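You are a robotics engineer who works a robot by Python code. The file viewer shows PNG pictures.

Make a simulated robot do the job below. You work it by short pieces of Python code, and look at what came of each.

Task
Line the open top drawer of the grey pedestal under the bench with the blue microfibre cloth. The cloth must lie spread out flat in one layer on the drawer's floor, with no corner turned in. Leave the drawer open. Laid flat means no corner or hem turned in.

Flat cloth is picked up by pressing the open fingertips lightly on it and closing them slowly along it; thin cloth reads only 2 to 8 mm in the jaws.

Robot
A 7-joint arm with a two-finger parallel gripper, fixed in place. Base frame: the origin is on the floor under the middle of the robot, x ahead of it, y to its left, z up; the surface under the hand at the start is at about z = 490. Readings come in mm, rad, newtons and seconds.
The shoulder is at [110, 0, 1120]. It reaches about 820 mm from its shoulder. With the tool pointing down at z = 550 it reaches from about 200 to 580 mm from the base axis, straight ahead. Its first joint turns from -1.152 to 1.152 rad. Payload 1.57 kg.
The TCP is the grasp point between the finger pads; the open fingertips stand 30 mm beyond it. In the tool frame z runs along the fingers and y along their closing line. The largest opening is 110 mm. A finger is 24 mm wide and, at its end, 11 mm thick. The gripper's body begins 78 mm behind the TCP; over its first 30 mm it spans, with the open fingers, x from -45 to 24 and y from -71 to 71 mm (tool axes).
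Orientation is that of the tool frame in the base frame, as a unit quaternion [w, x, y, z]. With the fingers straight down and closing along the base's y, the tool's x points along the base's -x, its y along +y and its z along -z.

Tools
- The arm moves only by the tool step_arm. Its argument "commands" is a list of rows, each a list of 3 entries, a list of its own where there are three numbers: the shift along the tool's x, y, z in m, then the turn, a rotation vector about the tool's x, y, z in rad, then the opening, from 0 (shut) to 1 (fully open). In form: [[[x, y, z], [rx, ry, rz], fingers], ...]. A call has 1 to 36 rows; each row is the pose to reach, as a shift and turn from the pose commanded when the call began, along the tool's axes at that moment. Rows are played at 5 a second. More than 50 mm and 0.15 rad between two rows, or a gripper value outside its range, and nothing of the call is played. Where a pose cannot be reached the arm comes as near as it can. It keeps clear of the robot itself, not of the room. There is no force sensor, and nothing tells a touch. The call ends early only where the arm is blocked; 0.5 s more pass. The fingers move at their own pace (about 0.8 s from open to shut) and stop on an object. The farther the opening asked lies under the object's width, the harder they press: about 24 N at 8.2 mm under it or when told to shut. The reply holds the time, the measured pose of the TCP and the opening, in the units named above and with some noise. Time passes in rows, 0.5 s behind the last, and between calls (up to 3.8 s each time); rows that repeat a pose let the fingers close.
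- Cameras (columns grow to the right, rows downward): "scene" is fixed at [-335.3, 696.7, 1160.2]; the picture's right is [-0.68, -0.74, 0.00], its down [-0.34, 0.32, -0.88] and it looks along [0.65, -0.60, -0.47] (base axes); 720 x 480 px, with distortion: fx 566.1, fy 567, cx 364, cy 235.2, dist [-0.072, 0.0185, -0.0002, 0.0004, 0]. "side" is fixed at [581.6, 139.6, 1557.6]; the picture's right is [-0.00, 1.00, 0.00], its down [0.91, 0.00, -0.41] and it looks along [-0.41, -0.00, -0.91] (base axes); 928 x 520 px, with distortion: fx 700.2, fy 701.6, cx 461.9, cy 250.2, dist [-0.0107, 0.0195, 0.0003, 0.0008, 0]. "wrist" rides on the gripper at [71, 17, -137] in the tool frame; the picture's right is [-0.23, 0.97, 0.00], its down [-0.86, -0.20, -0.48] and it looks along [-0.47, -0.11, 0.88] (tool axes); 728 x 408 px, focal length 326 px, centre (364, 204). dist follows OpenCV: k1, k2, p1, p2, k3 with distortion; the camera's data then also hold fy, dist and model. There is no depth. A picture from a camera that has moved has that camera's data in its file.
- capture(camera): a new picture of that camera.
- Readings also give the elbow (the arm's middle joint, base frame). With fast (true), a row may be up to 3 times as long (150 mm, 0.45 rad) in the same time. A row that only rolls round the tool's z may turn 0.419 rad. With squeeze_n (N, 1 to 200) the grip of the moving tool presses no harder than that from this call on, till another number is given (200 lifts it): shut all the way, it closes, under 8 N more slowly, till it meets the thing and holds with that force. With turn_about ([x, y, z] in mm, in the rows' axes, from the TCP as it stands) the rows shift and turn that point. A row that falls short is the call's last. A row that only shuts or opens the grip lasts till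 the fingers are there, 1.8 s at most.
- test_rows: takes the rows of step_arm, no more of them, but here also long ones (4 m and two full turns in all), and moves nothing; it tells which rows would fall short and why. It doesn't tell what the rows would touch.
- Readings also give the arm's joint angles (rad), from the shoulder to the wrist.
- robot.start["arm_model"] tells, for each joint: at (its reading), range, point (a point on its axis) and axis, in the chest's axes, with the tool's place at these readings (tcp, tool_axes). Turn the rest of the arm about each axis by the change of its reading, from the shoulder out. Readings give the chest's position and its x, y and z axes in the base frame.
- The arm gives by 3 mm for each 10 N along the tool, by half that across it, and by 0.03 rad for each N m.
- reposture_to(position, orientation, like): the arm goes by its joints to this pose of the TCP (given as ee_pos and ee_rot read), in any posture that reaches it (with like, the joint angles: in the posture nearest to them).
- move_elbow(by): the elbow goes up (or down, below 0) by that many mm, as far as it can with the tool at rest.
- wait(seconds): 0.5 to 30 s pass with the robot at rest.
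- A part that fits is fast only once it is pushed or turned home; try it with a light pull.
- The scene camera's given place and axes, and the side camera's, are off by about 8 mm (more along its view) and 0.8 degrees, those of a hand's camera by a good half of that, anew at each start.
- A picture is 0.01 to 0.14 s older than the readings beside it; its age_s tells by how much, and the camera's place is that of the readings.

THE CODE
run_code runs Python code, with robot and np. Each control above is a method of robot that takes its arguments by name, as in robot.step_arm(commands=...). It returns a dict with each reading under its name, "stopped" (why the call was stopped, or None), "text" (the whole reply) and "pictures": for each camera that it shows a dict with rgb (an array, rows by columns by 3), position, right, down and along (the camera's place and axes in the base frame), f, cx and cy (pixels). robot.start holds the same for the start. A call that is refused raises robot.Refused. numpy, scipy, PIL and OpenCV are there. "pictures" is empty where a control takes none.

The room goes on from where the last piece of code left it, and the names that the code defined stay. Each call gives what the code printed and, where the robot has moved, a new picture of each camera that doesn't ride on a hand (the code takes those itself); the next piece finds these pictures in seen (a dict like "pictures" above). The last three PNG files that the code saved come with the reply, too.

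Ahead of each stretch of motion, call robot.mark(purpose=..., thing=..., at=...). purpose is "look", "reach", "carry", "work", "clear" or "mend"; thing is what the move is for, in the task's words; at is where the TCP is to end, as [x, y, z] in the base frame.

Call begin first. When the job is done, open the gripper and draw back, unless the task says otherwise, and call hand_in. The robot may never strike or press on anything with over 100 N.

Request:
begin()

```text
The code runs in /workdir/runs/start0.
t: 0.0
ee_pos: [264.1, 333.9, 944.2]
ee_rot: [0.001, 0.001, 1.0, 0.0]
opening: 109.9
joint angles: [-0.88, 0.634, 0.504, 2.089, -0.572, 0.555, 1.798]
elbow: [238.2, 173.7, 1378.3]
chest position: [110.3, -0.0, 1119.5]
chest axes: [[1.0, 0.0002, 0.0], [-0.0002, 1.0, 0.0], [0.0, 0.0, 1.0]]
at 0 s; pictures: scene, side
```

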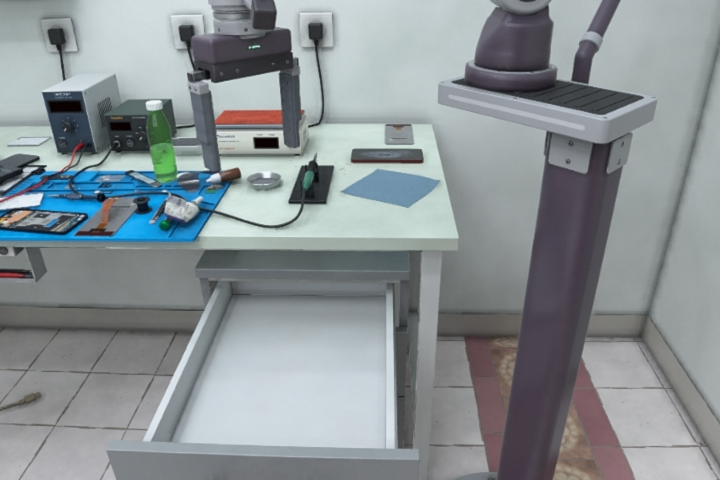

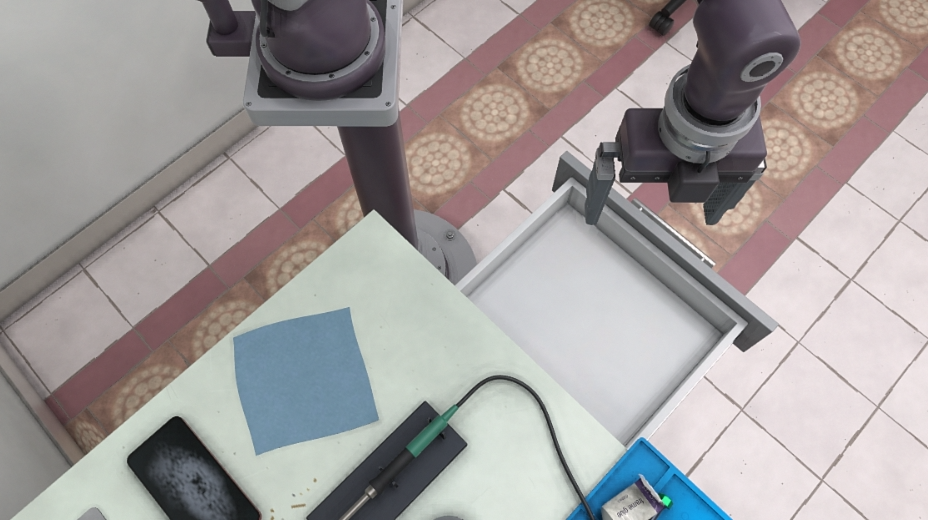

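```python
import numpy as np, cv2
from PIL import Image
s=robot.start
print({k:(v if k not in('pictures',) else None) for k,v in s.items()})
for k,p in s['pictures'].items():
    print(k,{a:b for a,b in p.items() if a!='rgb'})
    Image.fromarray(p['rgb']).resize((p['rgb'].shape[1]*2,p['rgb'].shape[0]*2),Image.LANCZOS).save(f'{k}0.png')
w=robot.capture(camera='wrist')
p=w['pictures']['wrist']
print({a:b for a,b in p.items() if a!='rgb'})
Image.fromarray(p['rgb']).resize((p['rgb'].shape[1]*2,p['rgb'].shape[0]*2),Image.LANCZOS).save('wrist0.png')
W0=p
```

```text
{'stopped': None, 'text': 't: 0.0\nee_pos: [264.1, 333.9, 944.2]\nee_rot: [0.001, 0.001, 1.0, 0.0]\nopening: 109.9\njoint angles: [-0.88, 0.634, 0.504, 2.089, -0.572, 0.555, 1.798]\nelbow: [238.2, 173.7, 1378.3]\nchest position: [110.3, -0.0, 1119.5]\nchest axes: [[1.0, 0.0002, 0.0], [-0.0002, 1.0, 0.0], [0.0, 0.0, 1.0]]', 't': 0.0, 'ee_pos': [264.1, 333.9, 944.2], 'ee_rot': [0.001, 0.001, 1.0, 0.0], 'opening': 109.9, 'joint angles': [-0.88, 0.634, 0.504, 2.089, -0.572, 0.555, 1.798], 'elbow': [238.2, 173.7, 1378.3], 'chest position': [110.3, -0.0, 1119.5], 'chest axes': [[1.0, 0.0002, 0.0], [-0.0002, 1.0, 0.0], [0.0, 0.0, 1.0]], 'pictures': None, 'arm_model': {'at': [-0.88, 0.63338, 0.50353, 2.08898, -0.57229, 0.55554, 1.79856], 'range': [[-1.11701, 1.11701], [-1.46608, 2.05949], [-2.56563, 2.56563], [0.03491, 2.56563], [-2.86234, 2.86234], [-2.00713, 2.00713], [-3.00197, 3.00197]], 'point': [[0.0, 0.0, -114.0], [0.0, 0.0, 0.0], [38.1, 46.0, 81.3], [129.0, 176.4, 257.2], [129.6, 238.5, 202.9], [155.0, 334.1, 62.1], [155.0, 334.1, -1.9]], 'axis': [[0.0, 0.0, -1.0], [-0.7707, 0.6372, 0.0], [0.3772, 0.4562, 0.806], [-0.9229, 0.2584, 0.2856], [-0.1191, 0.5137, -0.8496], [-0.9741, -0.2259, 0.0], [0.0, 0.0, -1.0]], 'slides':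 [False, False, False, False, False, False, False], 'tcp': [155.0, 334.1, -174.9], 'tool_axes': [[-1.0, -0.0001, 0.0], [-0.0001, 1.0, 0.0], [0.0, 0.0, -1.0]]}}
scene {'position': array([-335.3,  696.7, 1160.2]), 'right': array([-0.6767, -0.7363,  0.    ]), 'down': array([-0.3441,  0.3162, -0.8841]), 'along': array([ 0.651 , -0.5982, -0.4673]), 'f': 566.1, 'cx': 364.0, 'cy': 235.2, 'fy': 567.0, 'dist': array([-0.072 ,  0.0185, -0.0002,  0.0004,  0.    ]), 'model': 'radial', 'age_s': 0.019}
wrist {'position': array([ 192.8,  349.6, 1082.7]), 'right': array([2.284e-01, 9.735e-01, 1.000e-04]), 'down': array([ 0.8539, -0.2004,  0.4804]), 'along': array([ 0.4677, -0.1096, -0.8771]), 'f': 326.2, 'cx': 364.0, 'cy': 204.0, 'age_s': 0.047}
side {'position': array([ 581.6,  139.6, 1557.6]), 'right': array([-0.0032,  1.    ,  0.    ]), 'down': array([ 0.914 ,  0.003 , -0.4056]), 'along': array([-0.4056, -0.0013, -0.914 ]), 'f': 700.2, 'cx': 461.9, 'cy': 250.2, 'fy': 701.6, 'dist': array([-0.0107,  0.0195,  0.0003,  0.0008,  0.    ]), 'model': 'radial', 'age_s': 0.025}
{'position': array([ 192.8,  349.6, 1082.7]), 'right': array([2.284e-01, 9.735e-01, 1.000e-04]), 'down': array([ 0.8539, -0.2004,  0.4804]), 'along': array([ 0.4677, -0.1096, -0.8771]), 'f': 326.2, 'cx': 364.0, 'cy': 204.0, 'age_s': 0.047}
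at 0 s; pictures: scene0.png, side0.png, wrist0.png
```

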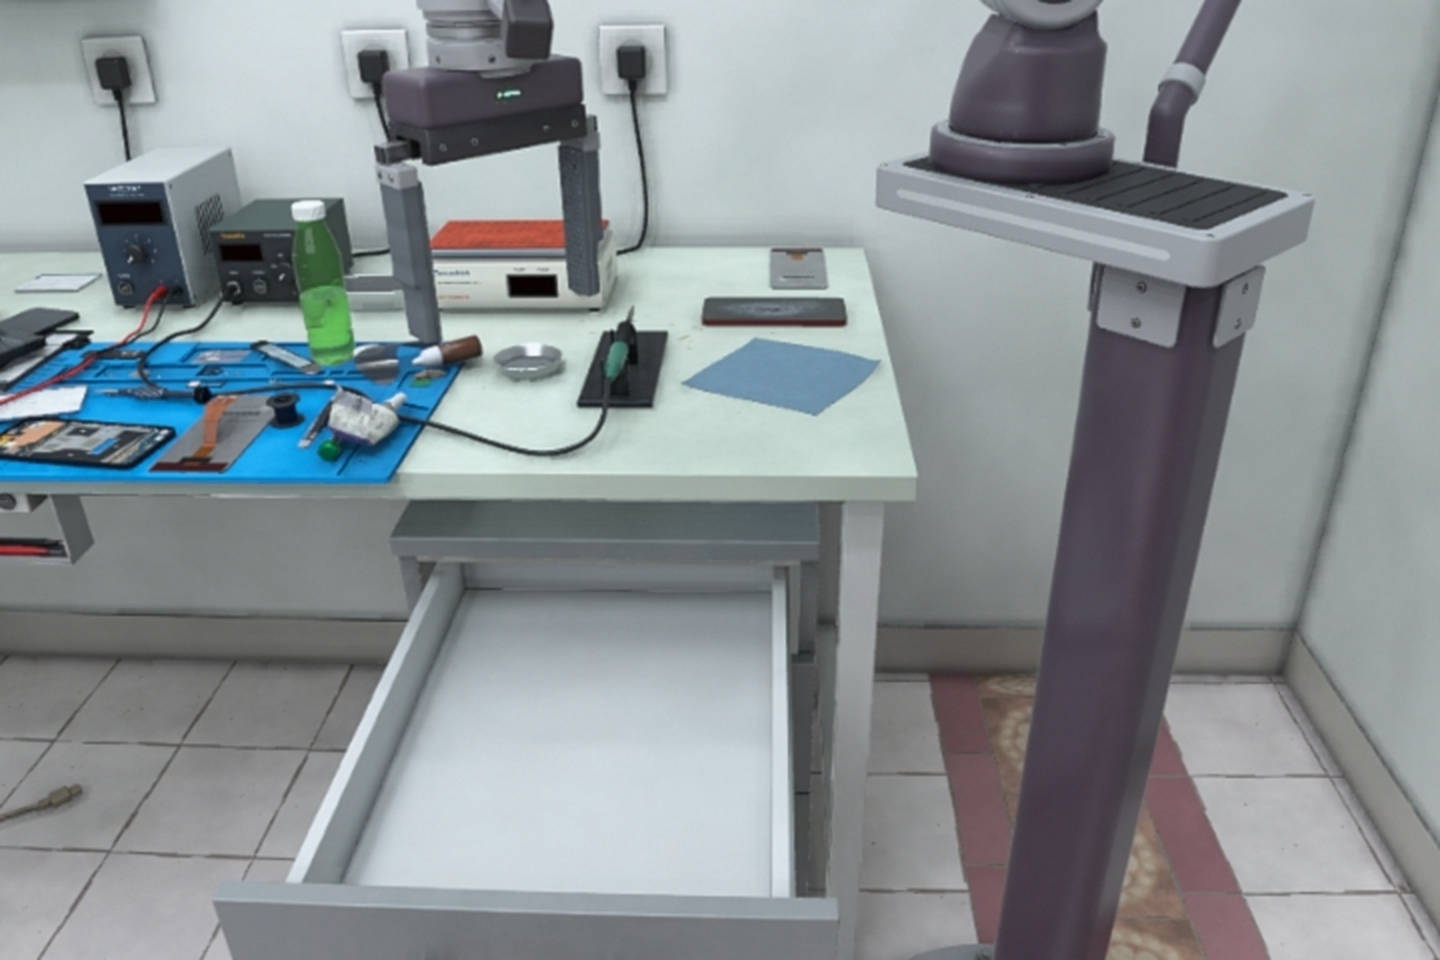

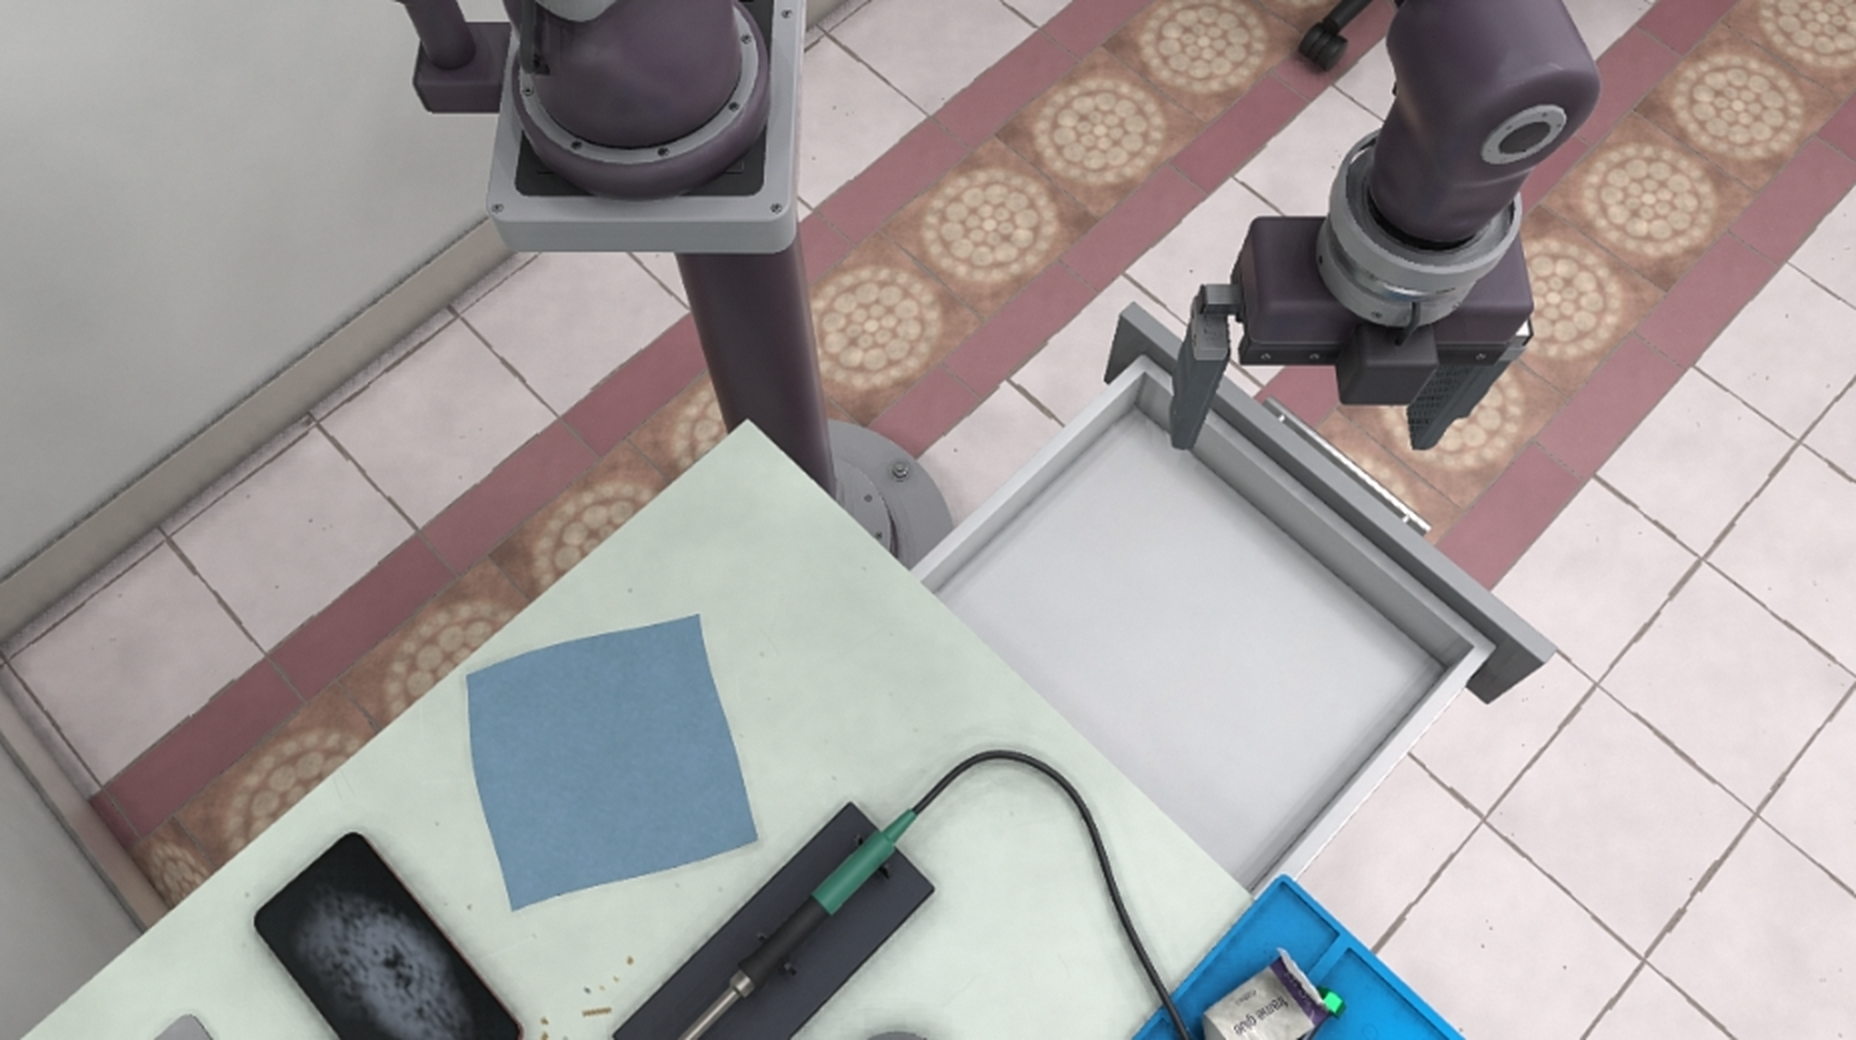

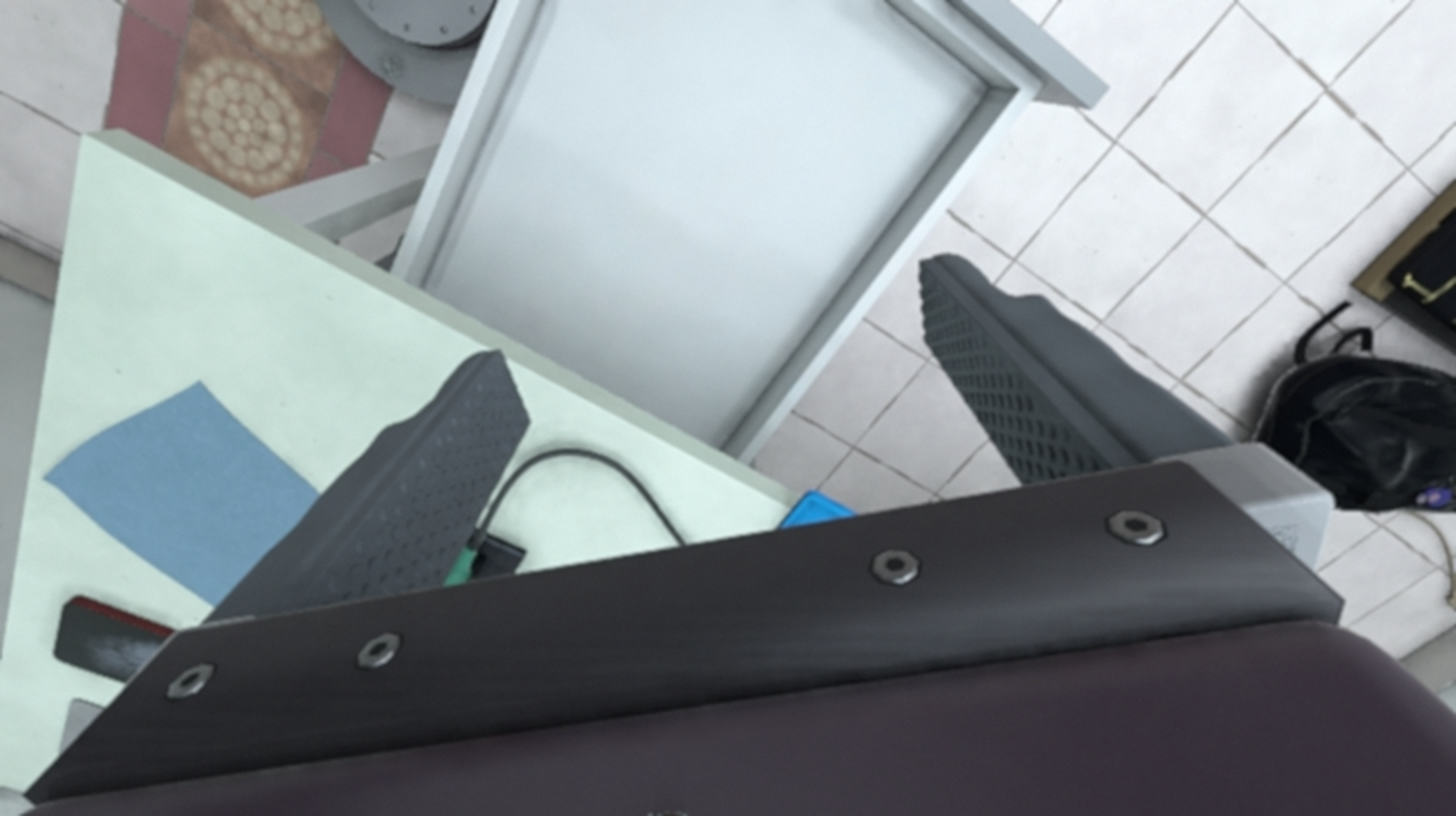

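```python
def ray(p,u,v):
    fy=p.get('fy',p['f'])
    K=np.array([[p['f'],0,p['cx']],[0,fy,p['cy']],[0,0,1.]])
    if 'dist' in p and p['dist'] is not None:
        xy=cv2.undistortPoints(np.array([[[u,v]]],float),K,np.array(p['dist'],float))[0,0]
    else: xy=[(u-p['cx'])/p['f'],(v-p['cy'])/fy]
    d=xy[0]*np.array(p['right'])+xy[1]*np.array(p['down'])+np.array(p['along'])
    return np.array(p['position'],float),d/np.linalg.norm(d)
def tri(obs):
    A=np.zeros((3,3));b=np.zeros(3);rs=[]
    for p,u,v in obs:
        o,d=ray(p,u,v);M=np.eye(3)-np.outer(d,d);A+=M;b+=M@o;rs.append((o,M))
    X=np.linalg.solve(A,b)
    return X,[round(float(np.linalg.norm(M@(X-o))),1) for o,M in rs]
def onz(p,u,v,z):
    o,d=ray(p,u,v);return o+d*(z-o[2])/d[2]
def proj(p,X):
    X=np.atleast_2d(np.array(X,float))
    R=np.array([p['right'],p['down'],p['along']]);c=(X-p['position'])@R.T
    K=np.array([[p['f'],0,p['cx']],[0,p.get('fy',p['f']),p['cy']],[0,0,1.]])
    d=np.array(p['dist'],float) if 'dist' in p else np.zeros(5)
    return cv2.projectPoints(c,np.zeros(3),np.zeros(3),K,d)[0][:,0]
def crop(p,x0,y0,x1,y1,sc,name):
    im=Image.fromarray(p['rgb']).crop((x0,y0,x1,y1)).resize(((x1-x0)*sc,(y1-y0)*sc),Image.BICUBIC);im.save(name)
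SC=s['pictures']['scene'];SD=s['pictures']['side']
def h(p,u,v): return (p,u/2-0.25,v/2-0.25)
np.set_printoptions(precision=1,suppress=True)
P={
'C':[h(SC,815,415),h(SD,698,614),h(W0,200,381)],
'B':[h(SC,880,361),h(SD,466,676),h(W0,45,478)],
'A':[h(SC,756,338),h(SD,512,910)],
'D':[h(SC,682,383),h(SD,757,839)],
'benchcorner':[h(SC,916,477),h(SD,748,419),h(W0,84,134)],
'matcorner':[h(SC,390,481),h(SD,1284,876),h(W0,812,491)],
'front_top_outer_left':[h(SC,213,899),h(SD,1554,652),h(W0,1109,88)],
'front_top_outer_right':[h(SC,838,919),h(SD,1132,302)],
'stand':[h(SC,652,403),h(SD,850,802)],
'stand2':[h(SC,579,403),h(SD,934,886),h(W0,526,550)],
'floorcornerFL':[h(SD,1443,668),h(W0,988,88)],
'rim inner FL':[h(SD,1476,643),h(W0,1019,90)],
}
for k,o in P.items():
    print(k,*tri(o))
    if len(o)==3:
        print('    ',tri(o[:2])[0],tri(o[1:])[0],tri(o[::2])[0])
```

```text
C [293.3   1.2 727.3] [8.7, 4.7, 4.3]
     [295.2   2.  726.2] [290.7  -3.3 726.7] [290.3  10.  732.3]
B [ 333.9 -137.8  729.5] [9.7, 4.7, 5.9]
     [ 337.  -137.1  728.5] [ 330.8 -144.   727.6] [ 325.5 -118.9  739.1]
A [473.9 -94.  724.2] [5.7, 5.7]
D [432.7  45.1 725.5] [5.2, 5.2]
benchcorner [156.8  25.6 726.2] [8.2, 5.7, 3.0]
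     [158.4  25.7 725.3] [153.1  20.7 723.8] [156.4  33.  729.6]
matcorner [452.7 348.2 724.1] [4.5, 3.2, 5.6]
     [449.8 350.6 721.5] [451.1 345.6 734.4] [466.9 344.8 712.6]
front_top_outer_left [269.4 600.7 576.7] [2.7, 4.2, 5.9]
     [265.6 600.6 576.1] [271.9 591.  597.3] [274.3 602.6 571.2]
front_top_outer_right [-23.7 310.2 584. ] [5.2, 5.2]
stand [411.4  99.5 728.1] [5.3, 5.3]
stand2 [458.7 146.5 728.7] [7.0, 2.7, 4.7]
     [458.9 148.7 726.9] [456.7 144.1 732.7] [466.  142.8 723.1]
floorcornerFL [262.2 536.7 526. ] [0.9, 0.9]
rim inner FL [261.3 539.5 584.1] [0.7, 0.7]
at 0 s; pictures: none, as the robot has not moved
```

```python
def avg(cam,n=6):
    ps=[robot.capture(camera=cam)['pictures'][cam] for _ in range(n)]
    p=dict(ps[-1]);p['rgb']=np.mean([q['rgb'].astype(float) for q in ps],0).round().astype(np.uint8)
    for k in('position','right','down','along'): p[k]=np.mean([q[k] for q in ps],0)
    return p
SC=avg('scene');SD=avg('side');W0=avg('wrist')
def gcrop(p,x0,y0,x1,y1,sc,name,step=10,pts=None,gain=None):
    a=p['rgb'][y0:y1,x0:x1]
    if gain is not None:
        a=np.clip((a.astype(float)-gain[0])*255/(gain[1]-gain[0]),0,255).astype(np.uint8)
    im=cv2.resize(a,None,fx=sc,fy=sc,interpolation=cv2.INTER_CUBIC).copy()
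    for x in range((x0//step+1)*step,x1,step):
        X=int((x-x0+.5)*sc);cv2.line(im,(X,0),(X,8),(255,0,0),1)
        if x%(2*step)==0: cv2.putText(im,str(x),(X-12,22),0,.4,(255,0,0),1)
    for y in range((y0//step+1)*step,y1,step):
        Y=int((y-y0+.5)*sc);cv2.line(im,(0,Y),(8,Y),(255,0,0),1)
        if y%(2*step)==0: cv2.putText(im,str(y),(10,Y+4),0,.4,(255,0,0),1)
    if pts is not None:
        for u,v in pts: cv2.circle(im,(int((u-x0+.5)*sc),int((v-y0+.5)*sc)),3,(255,0,0),1)
    Image.fromarray(im).save(name)
tips=[[264.1+a,333.9+b,914.2] for a in(-12,12) for b in(-66,-55,55,66)]
gcrop(SD,530,120,800,380,5,'a.png',pts=proj(SD,tips))
gcrop(SC,90,230,470,480,4,'b.png')
gcrop(SC,170,20,330,190,7,'c.png',pts=proj(SC,tips))
```

```text
at 0 s; pictures: a.png, b.png, c.png
```

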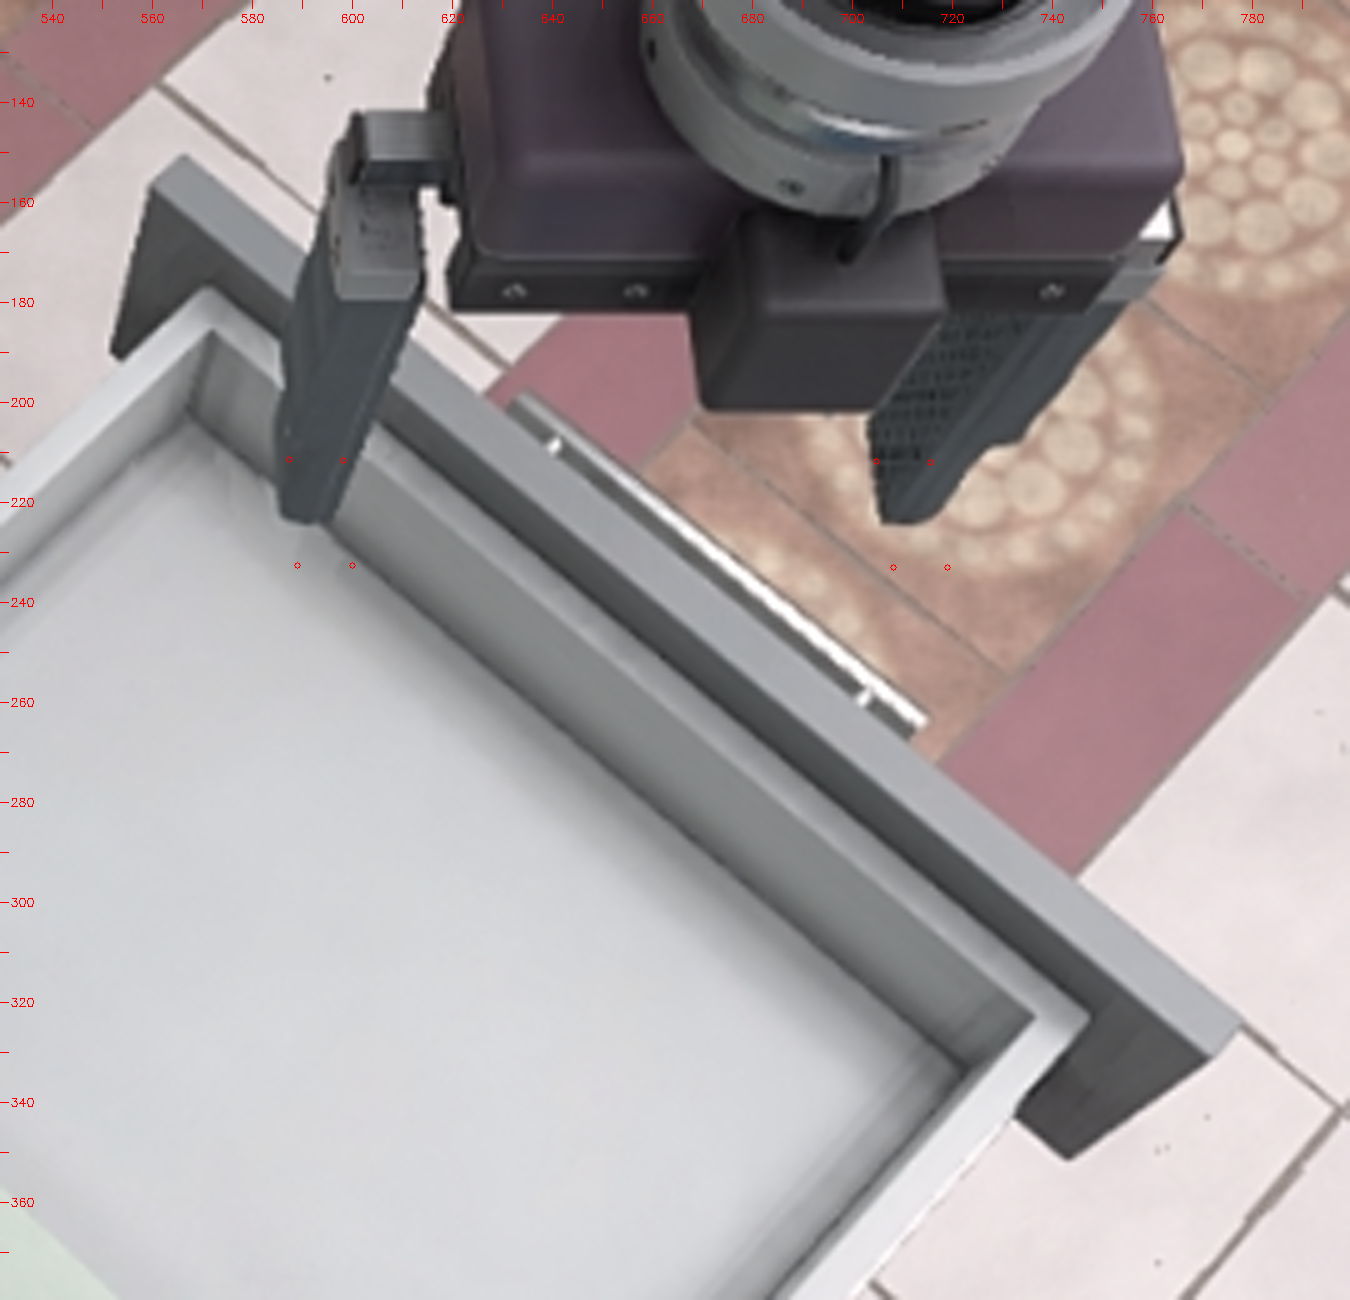

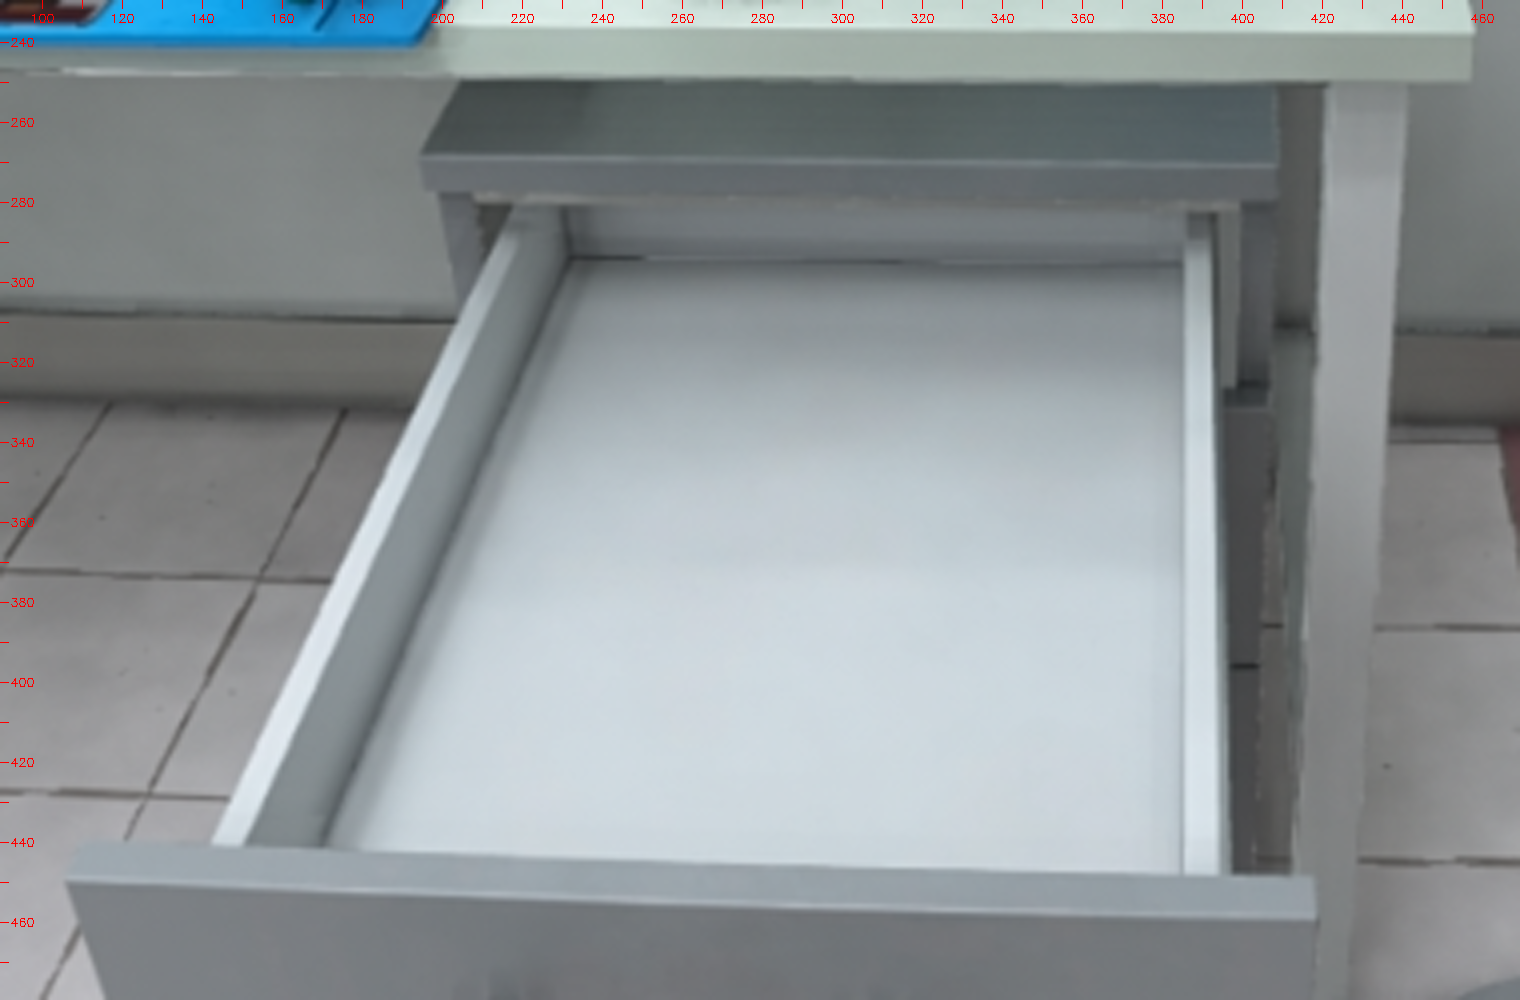

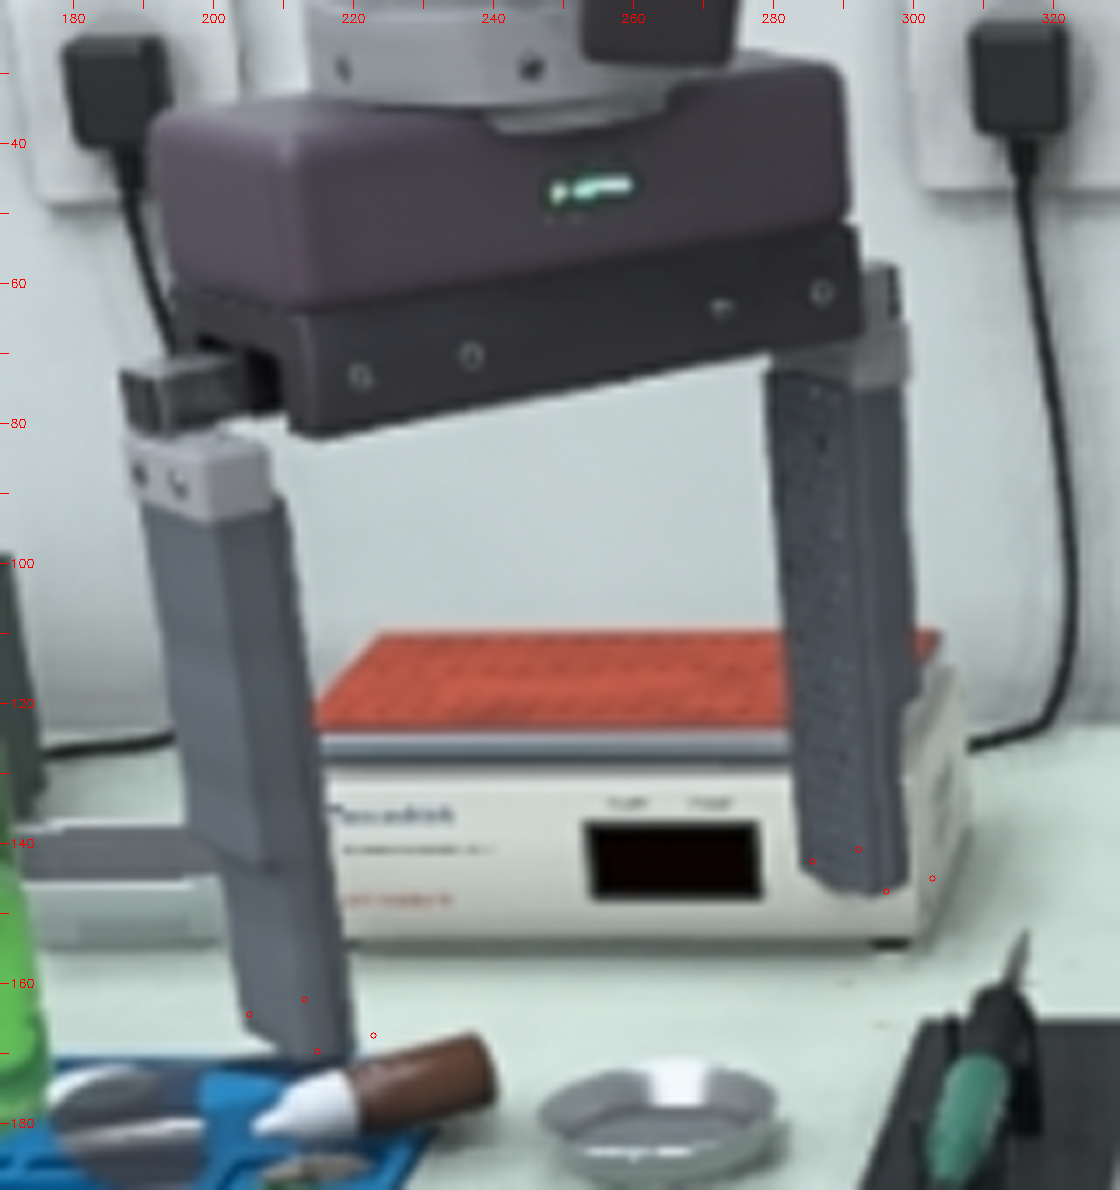

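```python
gcrop(W0,0,0,364,320,4,'a.png',pts=proj(W0,tips))
gcrop(W0,340,0,600,280,5,'b.png',pts=proj(W0,tips))
gcrop(SC,280,130,470,260,8,'c.png')
```

```text
at 0 s; pictures: a.png, b.png, c.png
```

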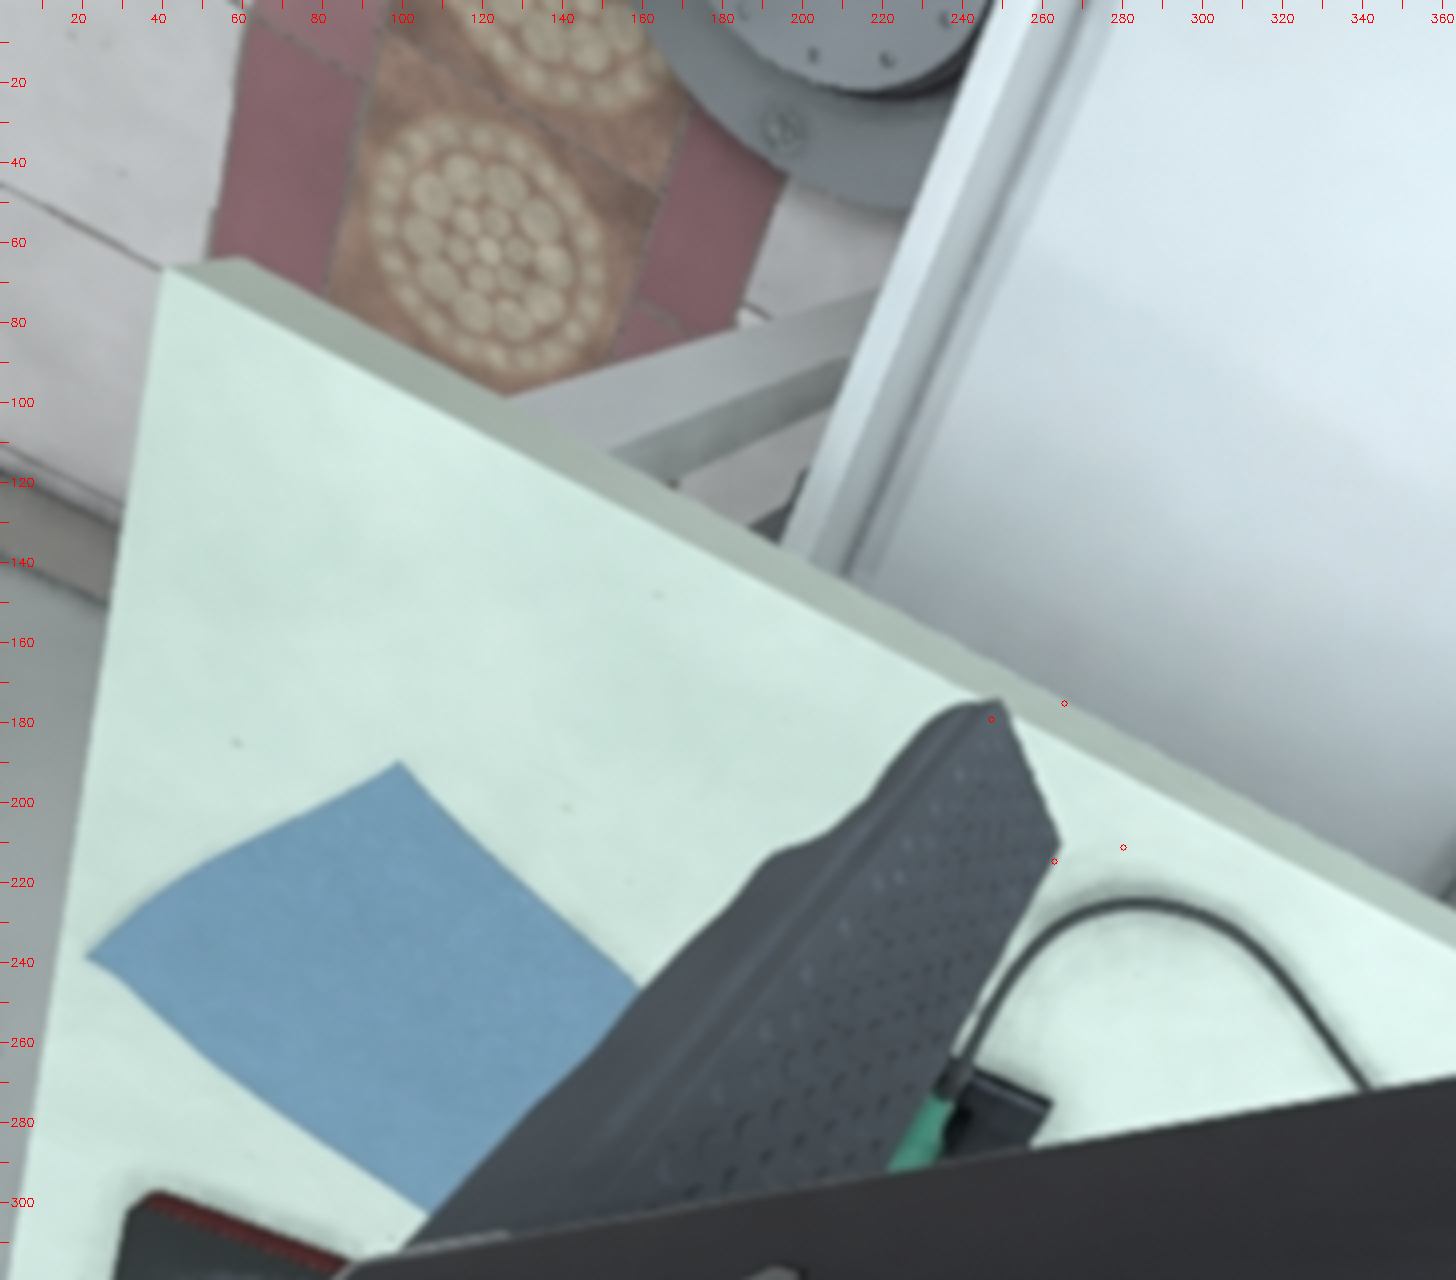

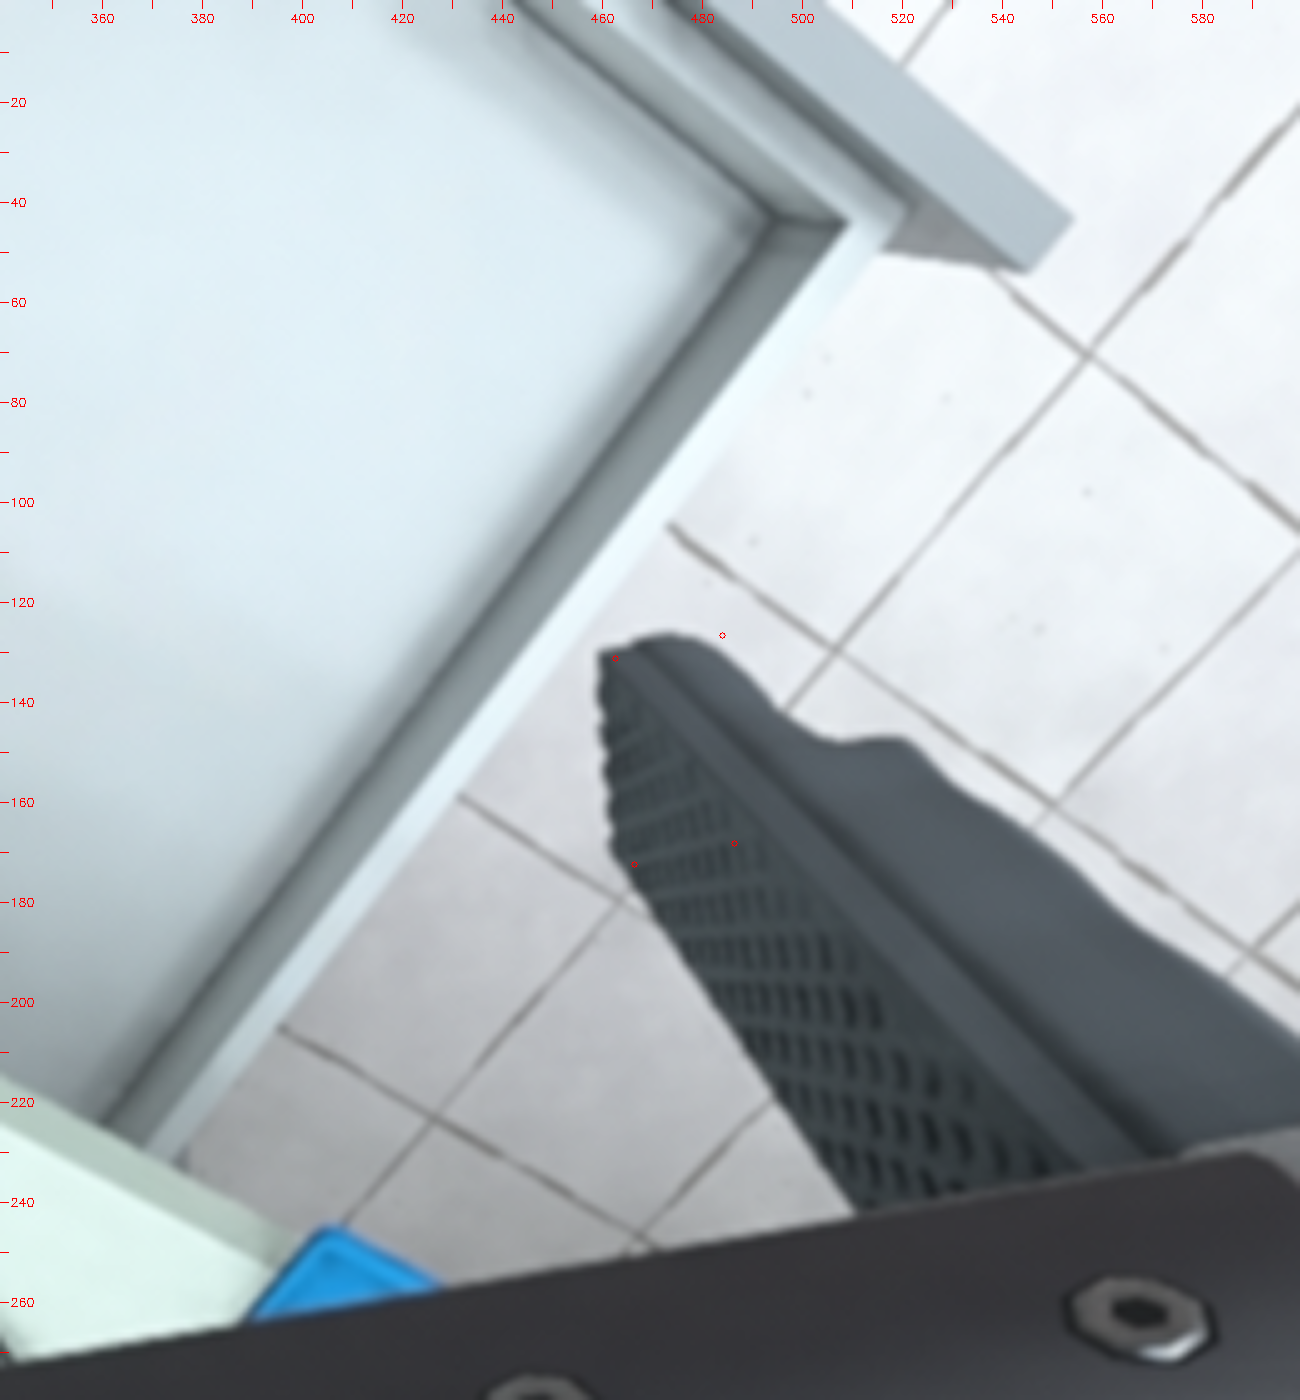

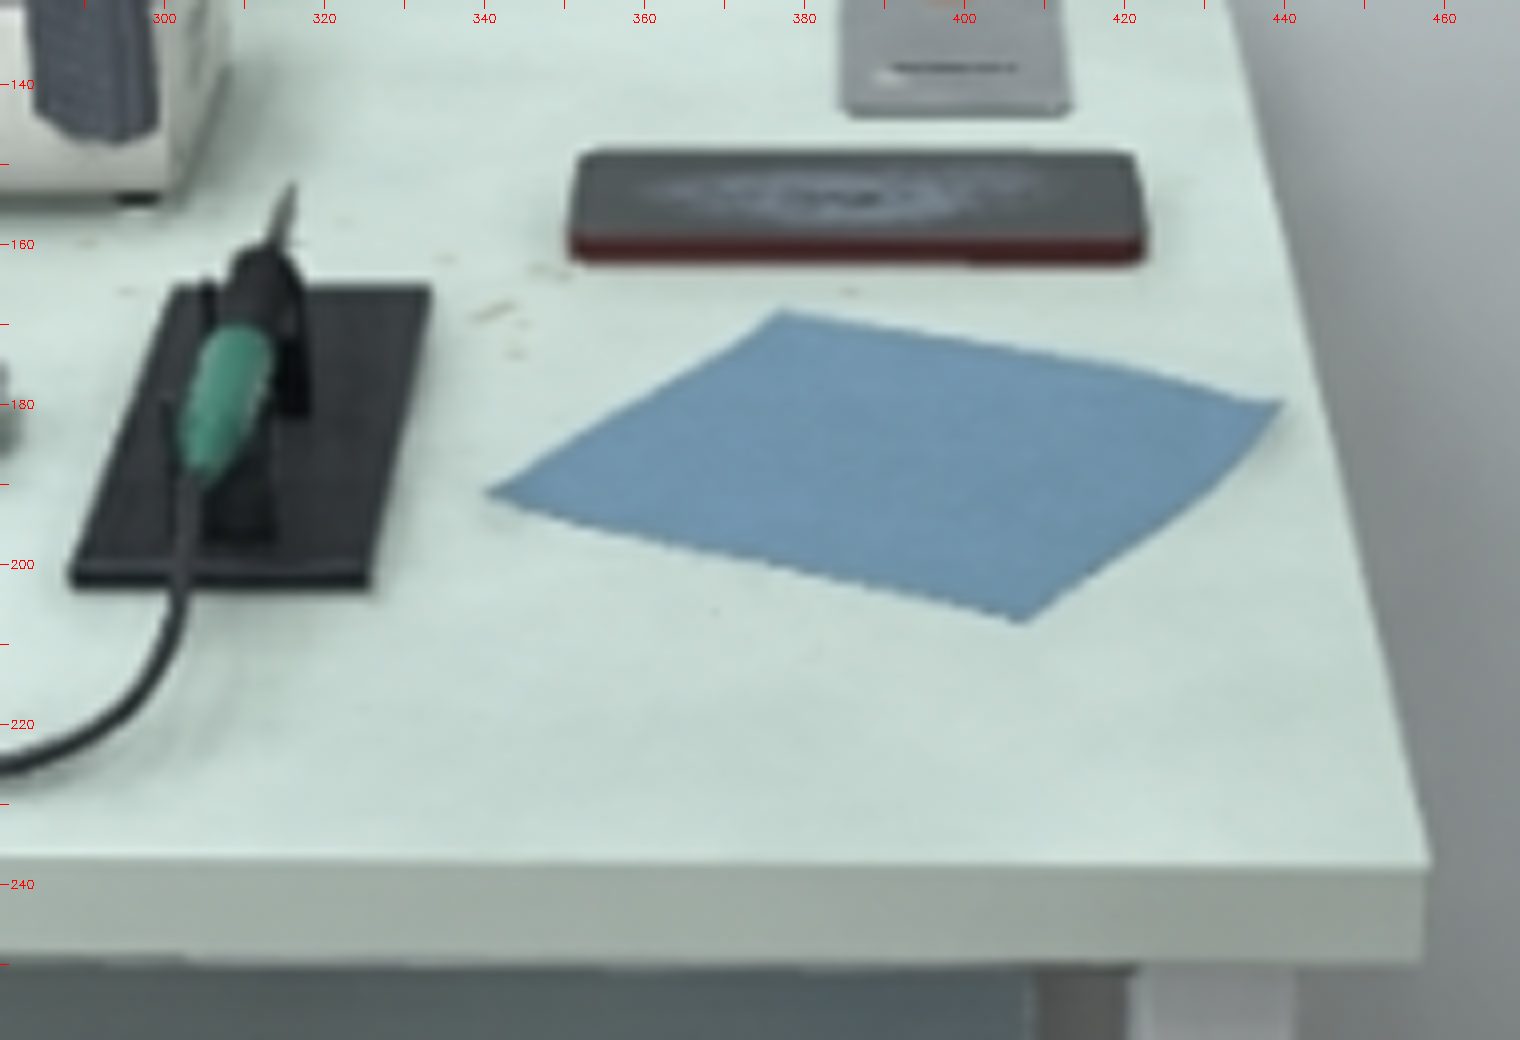

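```python
gcrop(SD,210,195,490,470,5,'a.png')
gcrop(SD,430,230,700,470,5,'b.png')
```

```text
at 0 s; pictures: a.png, b.png
```

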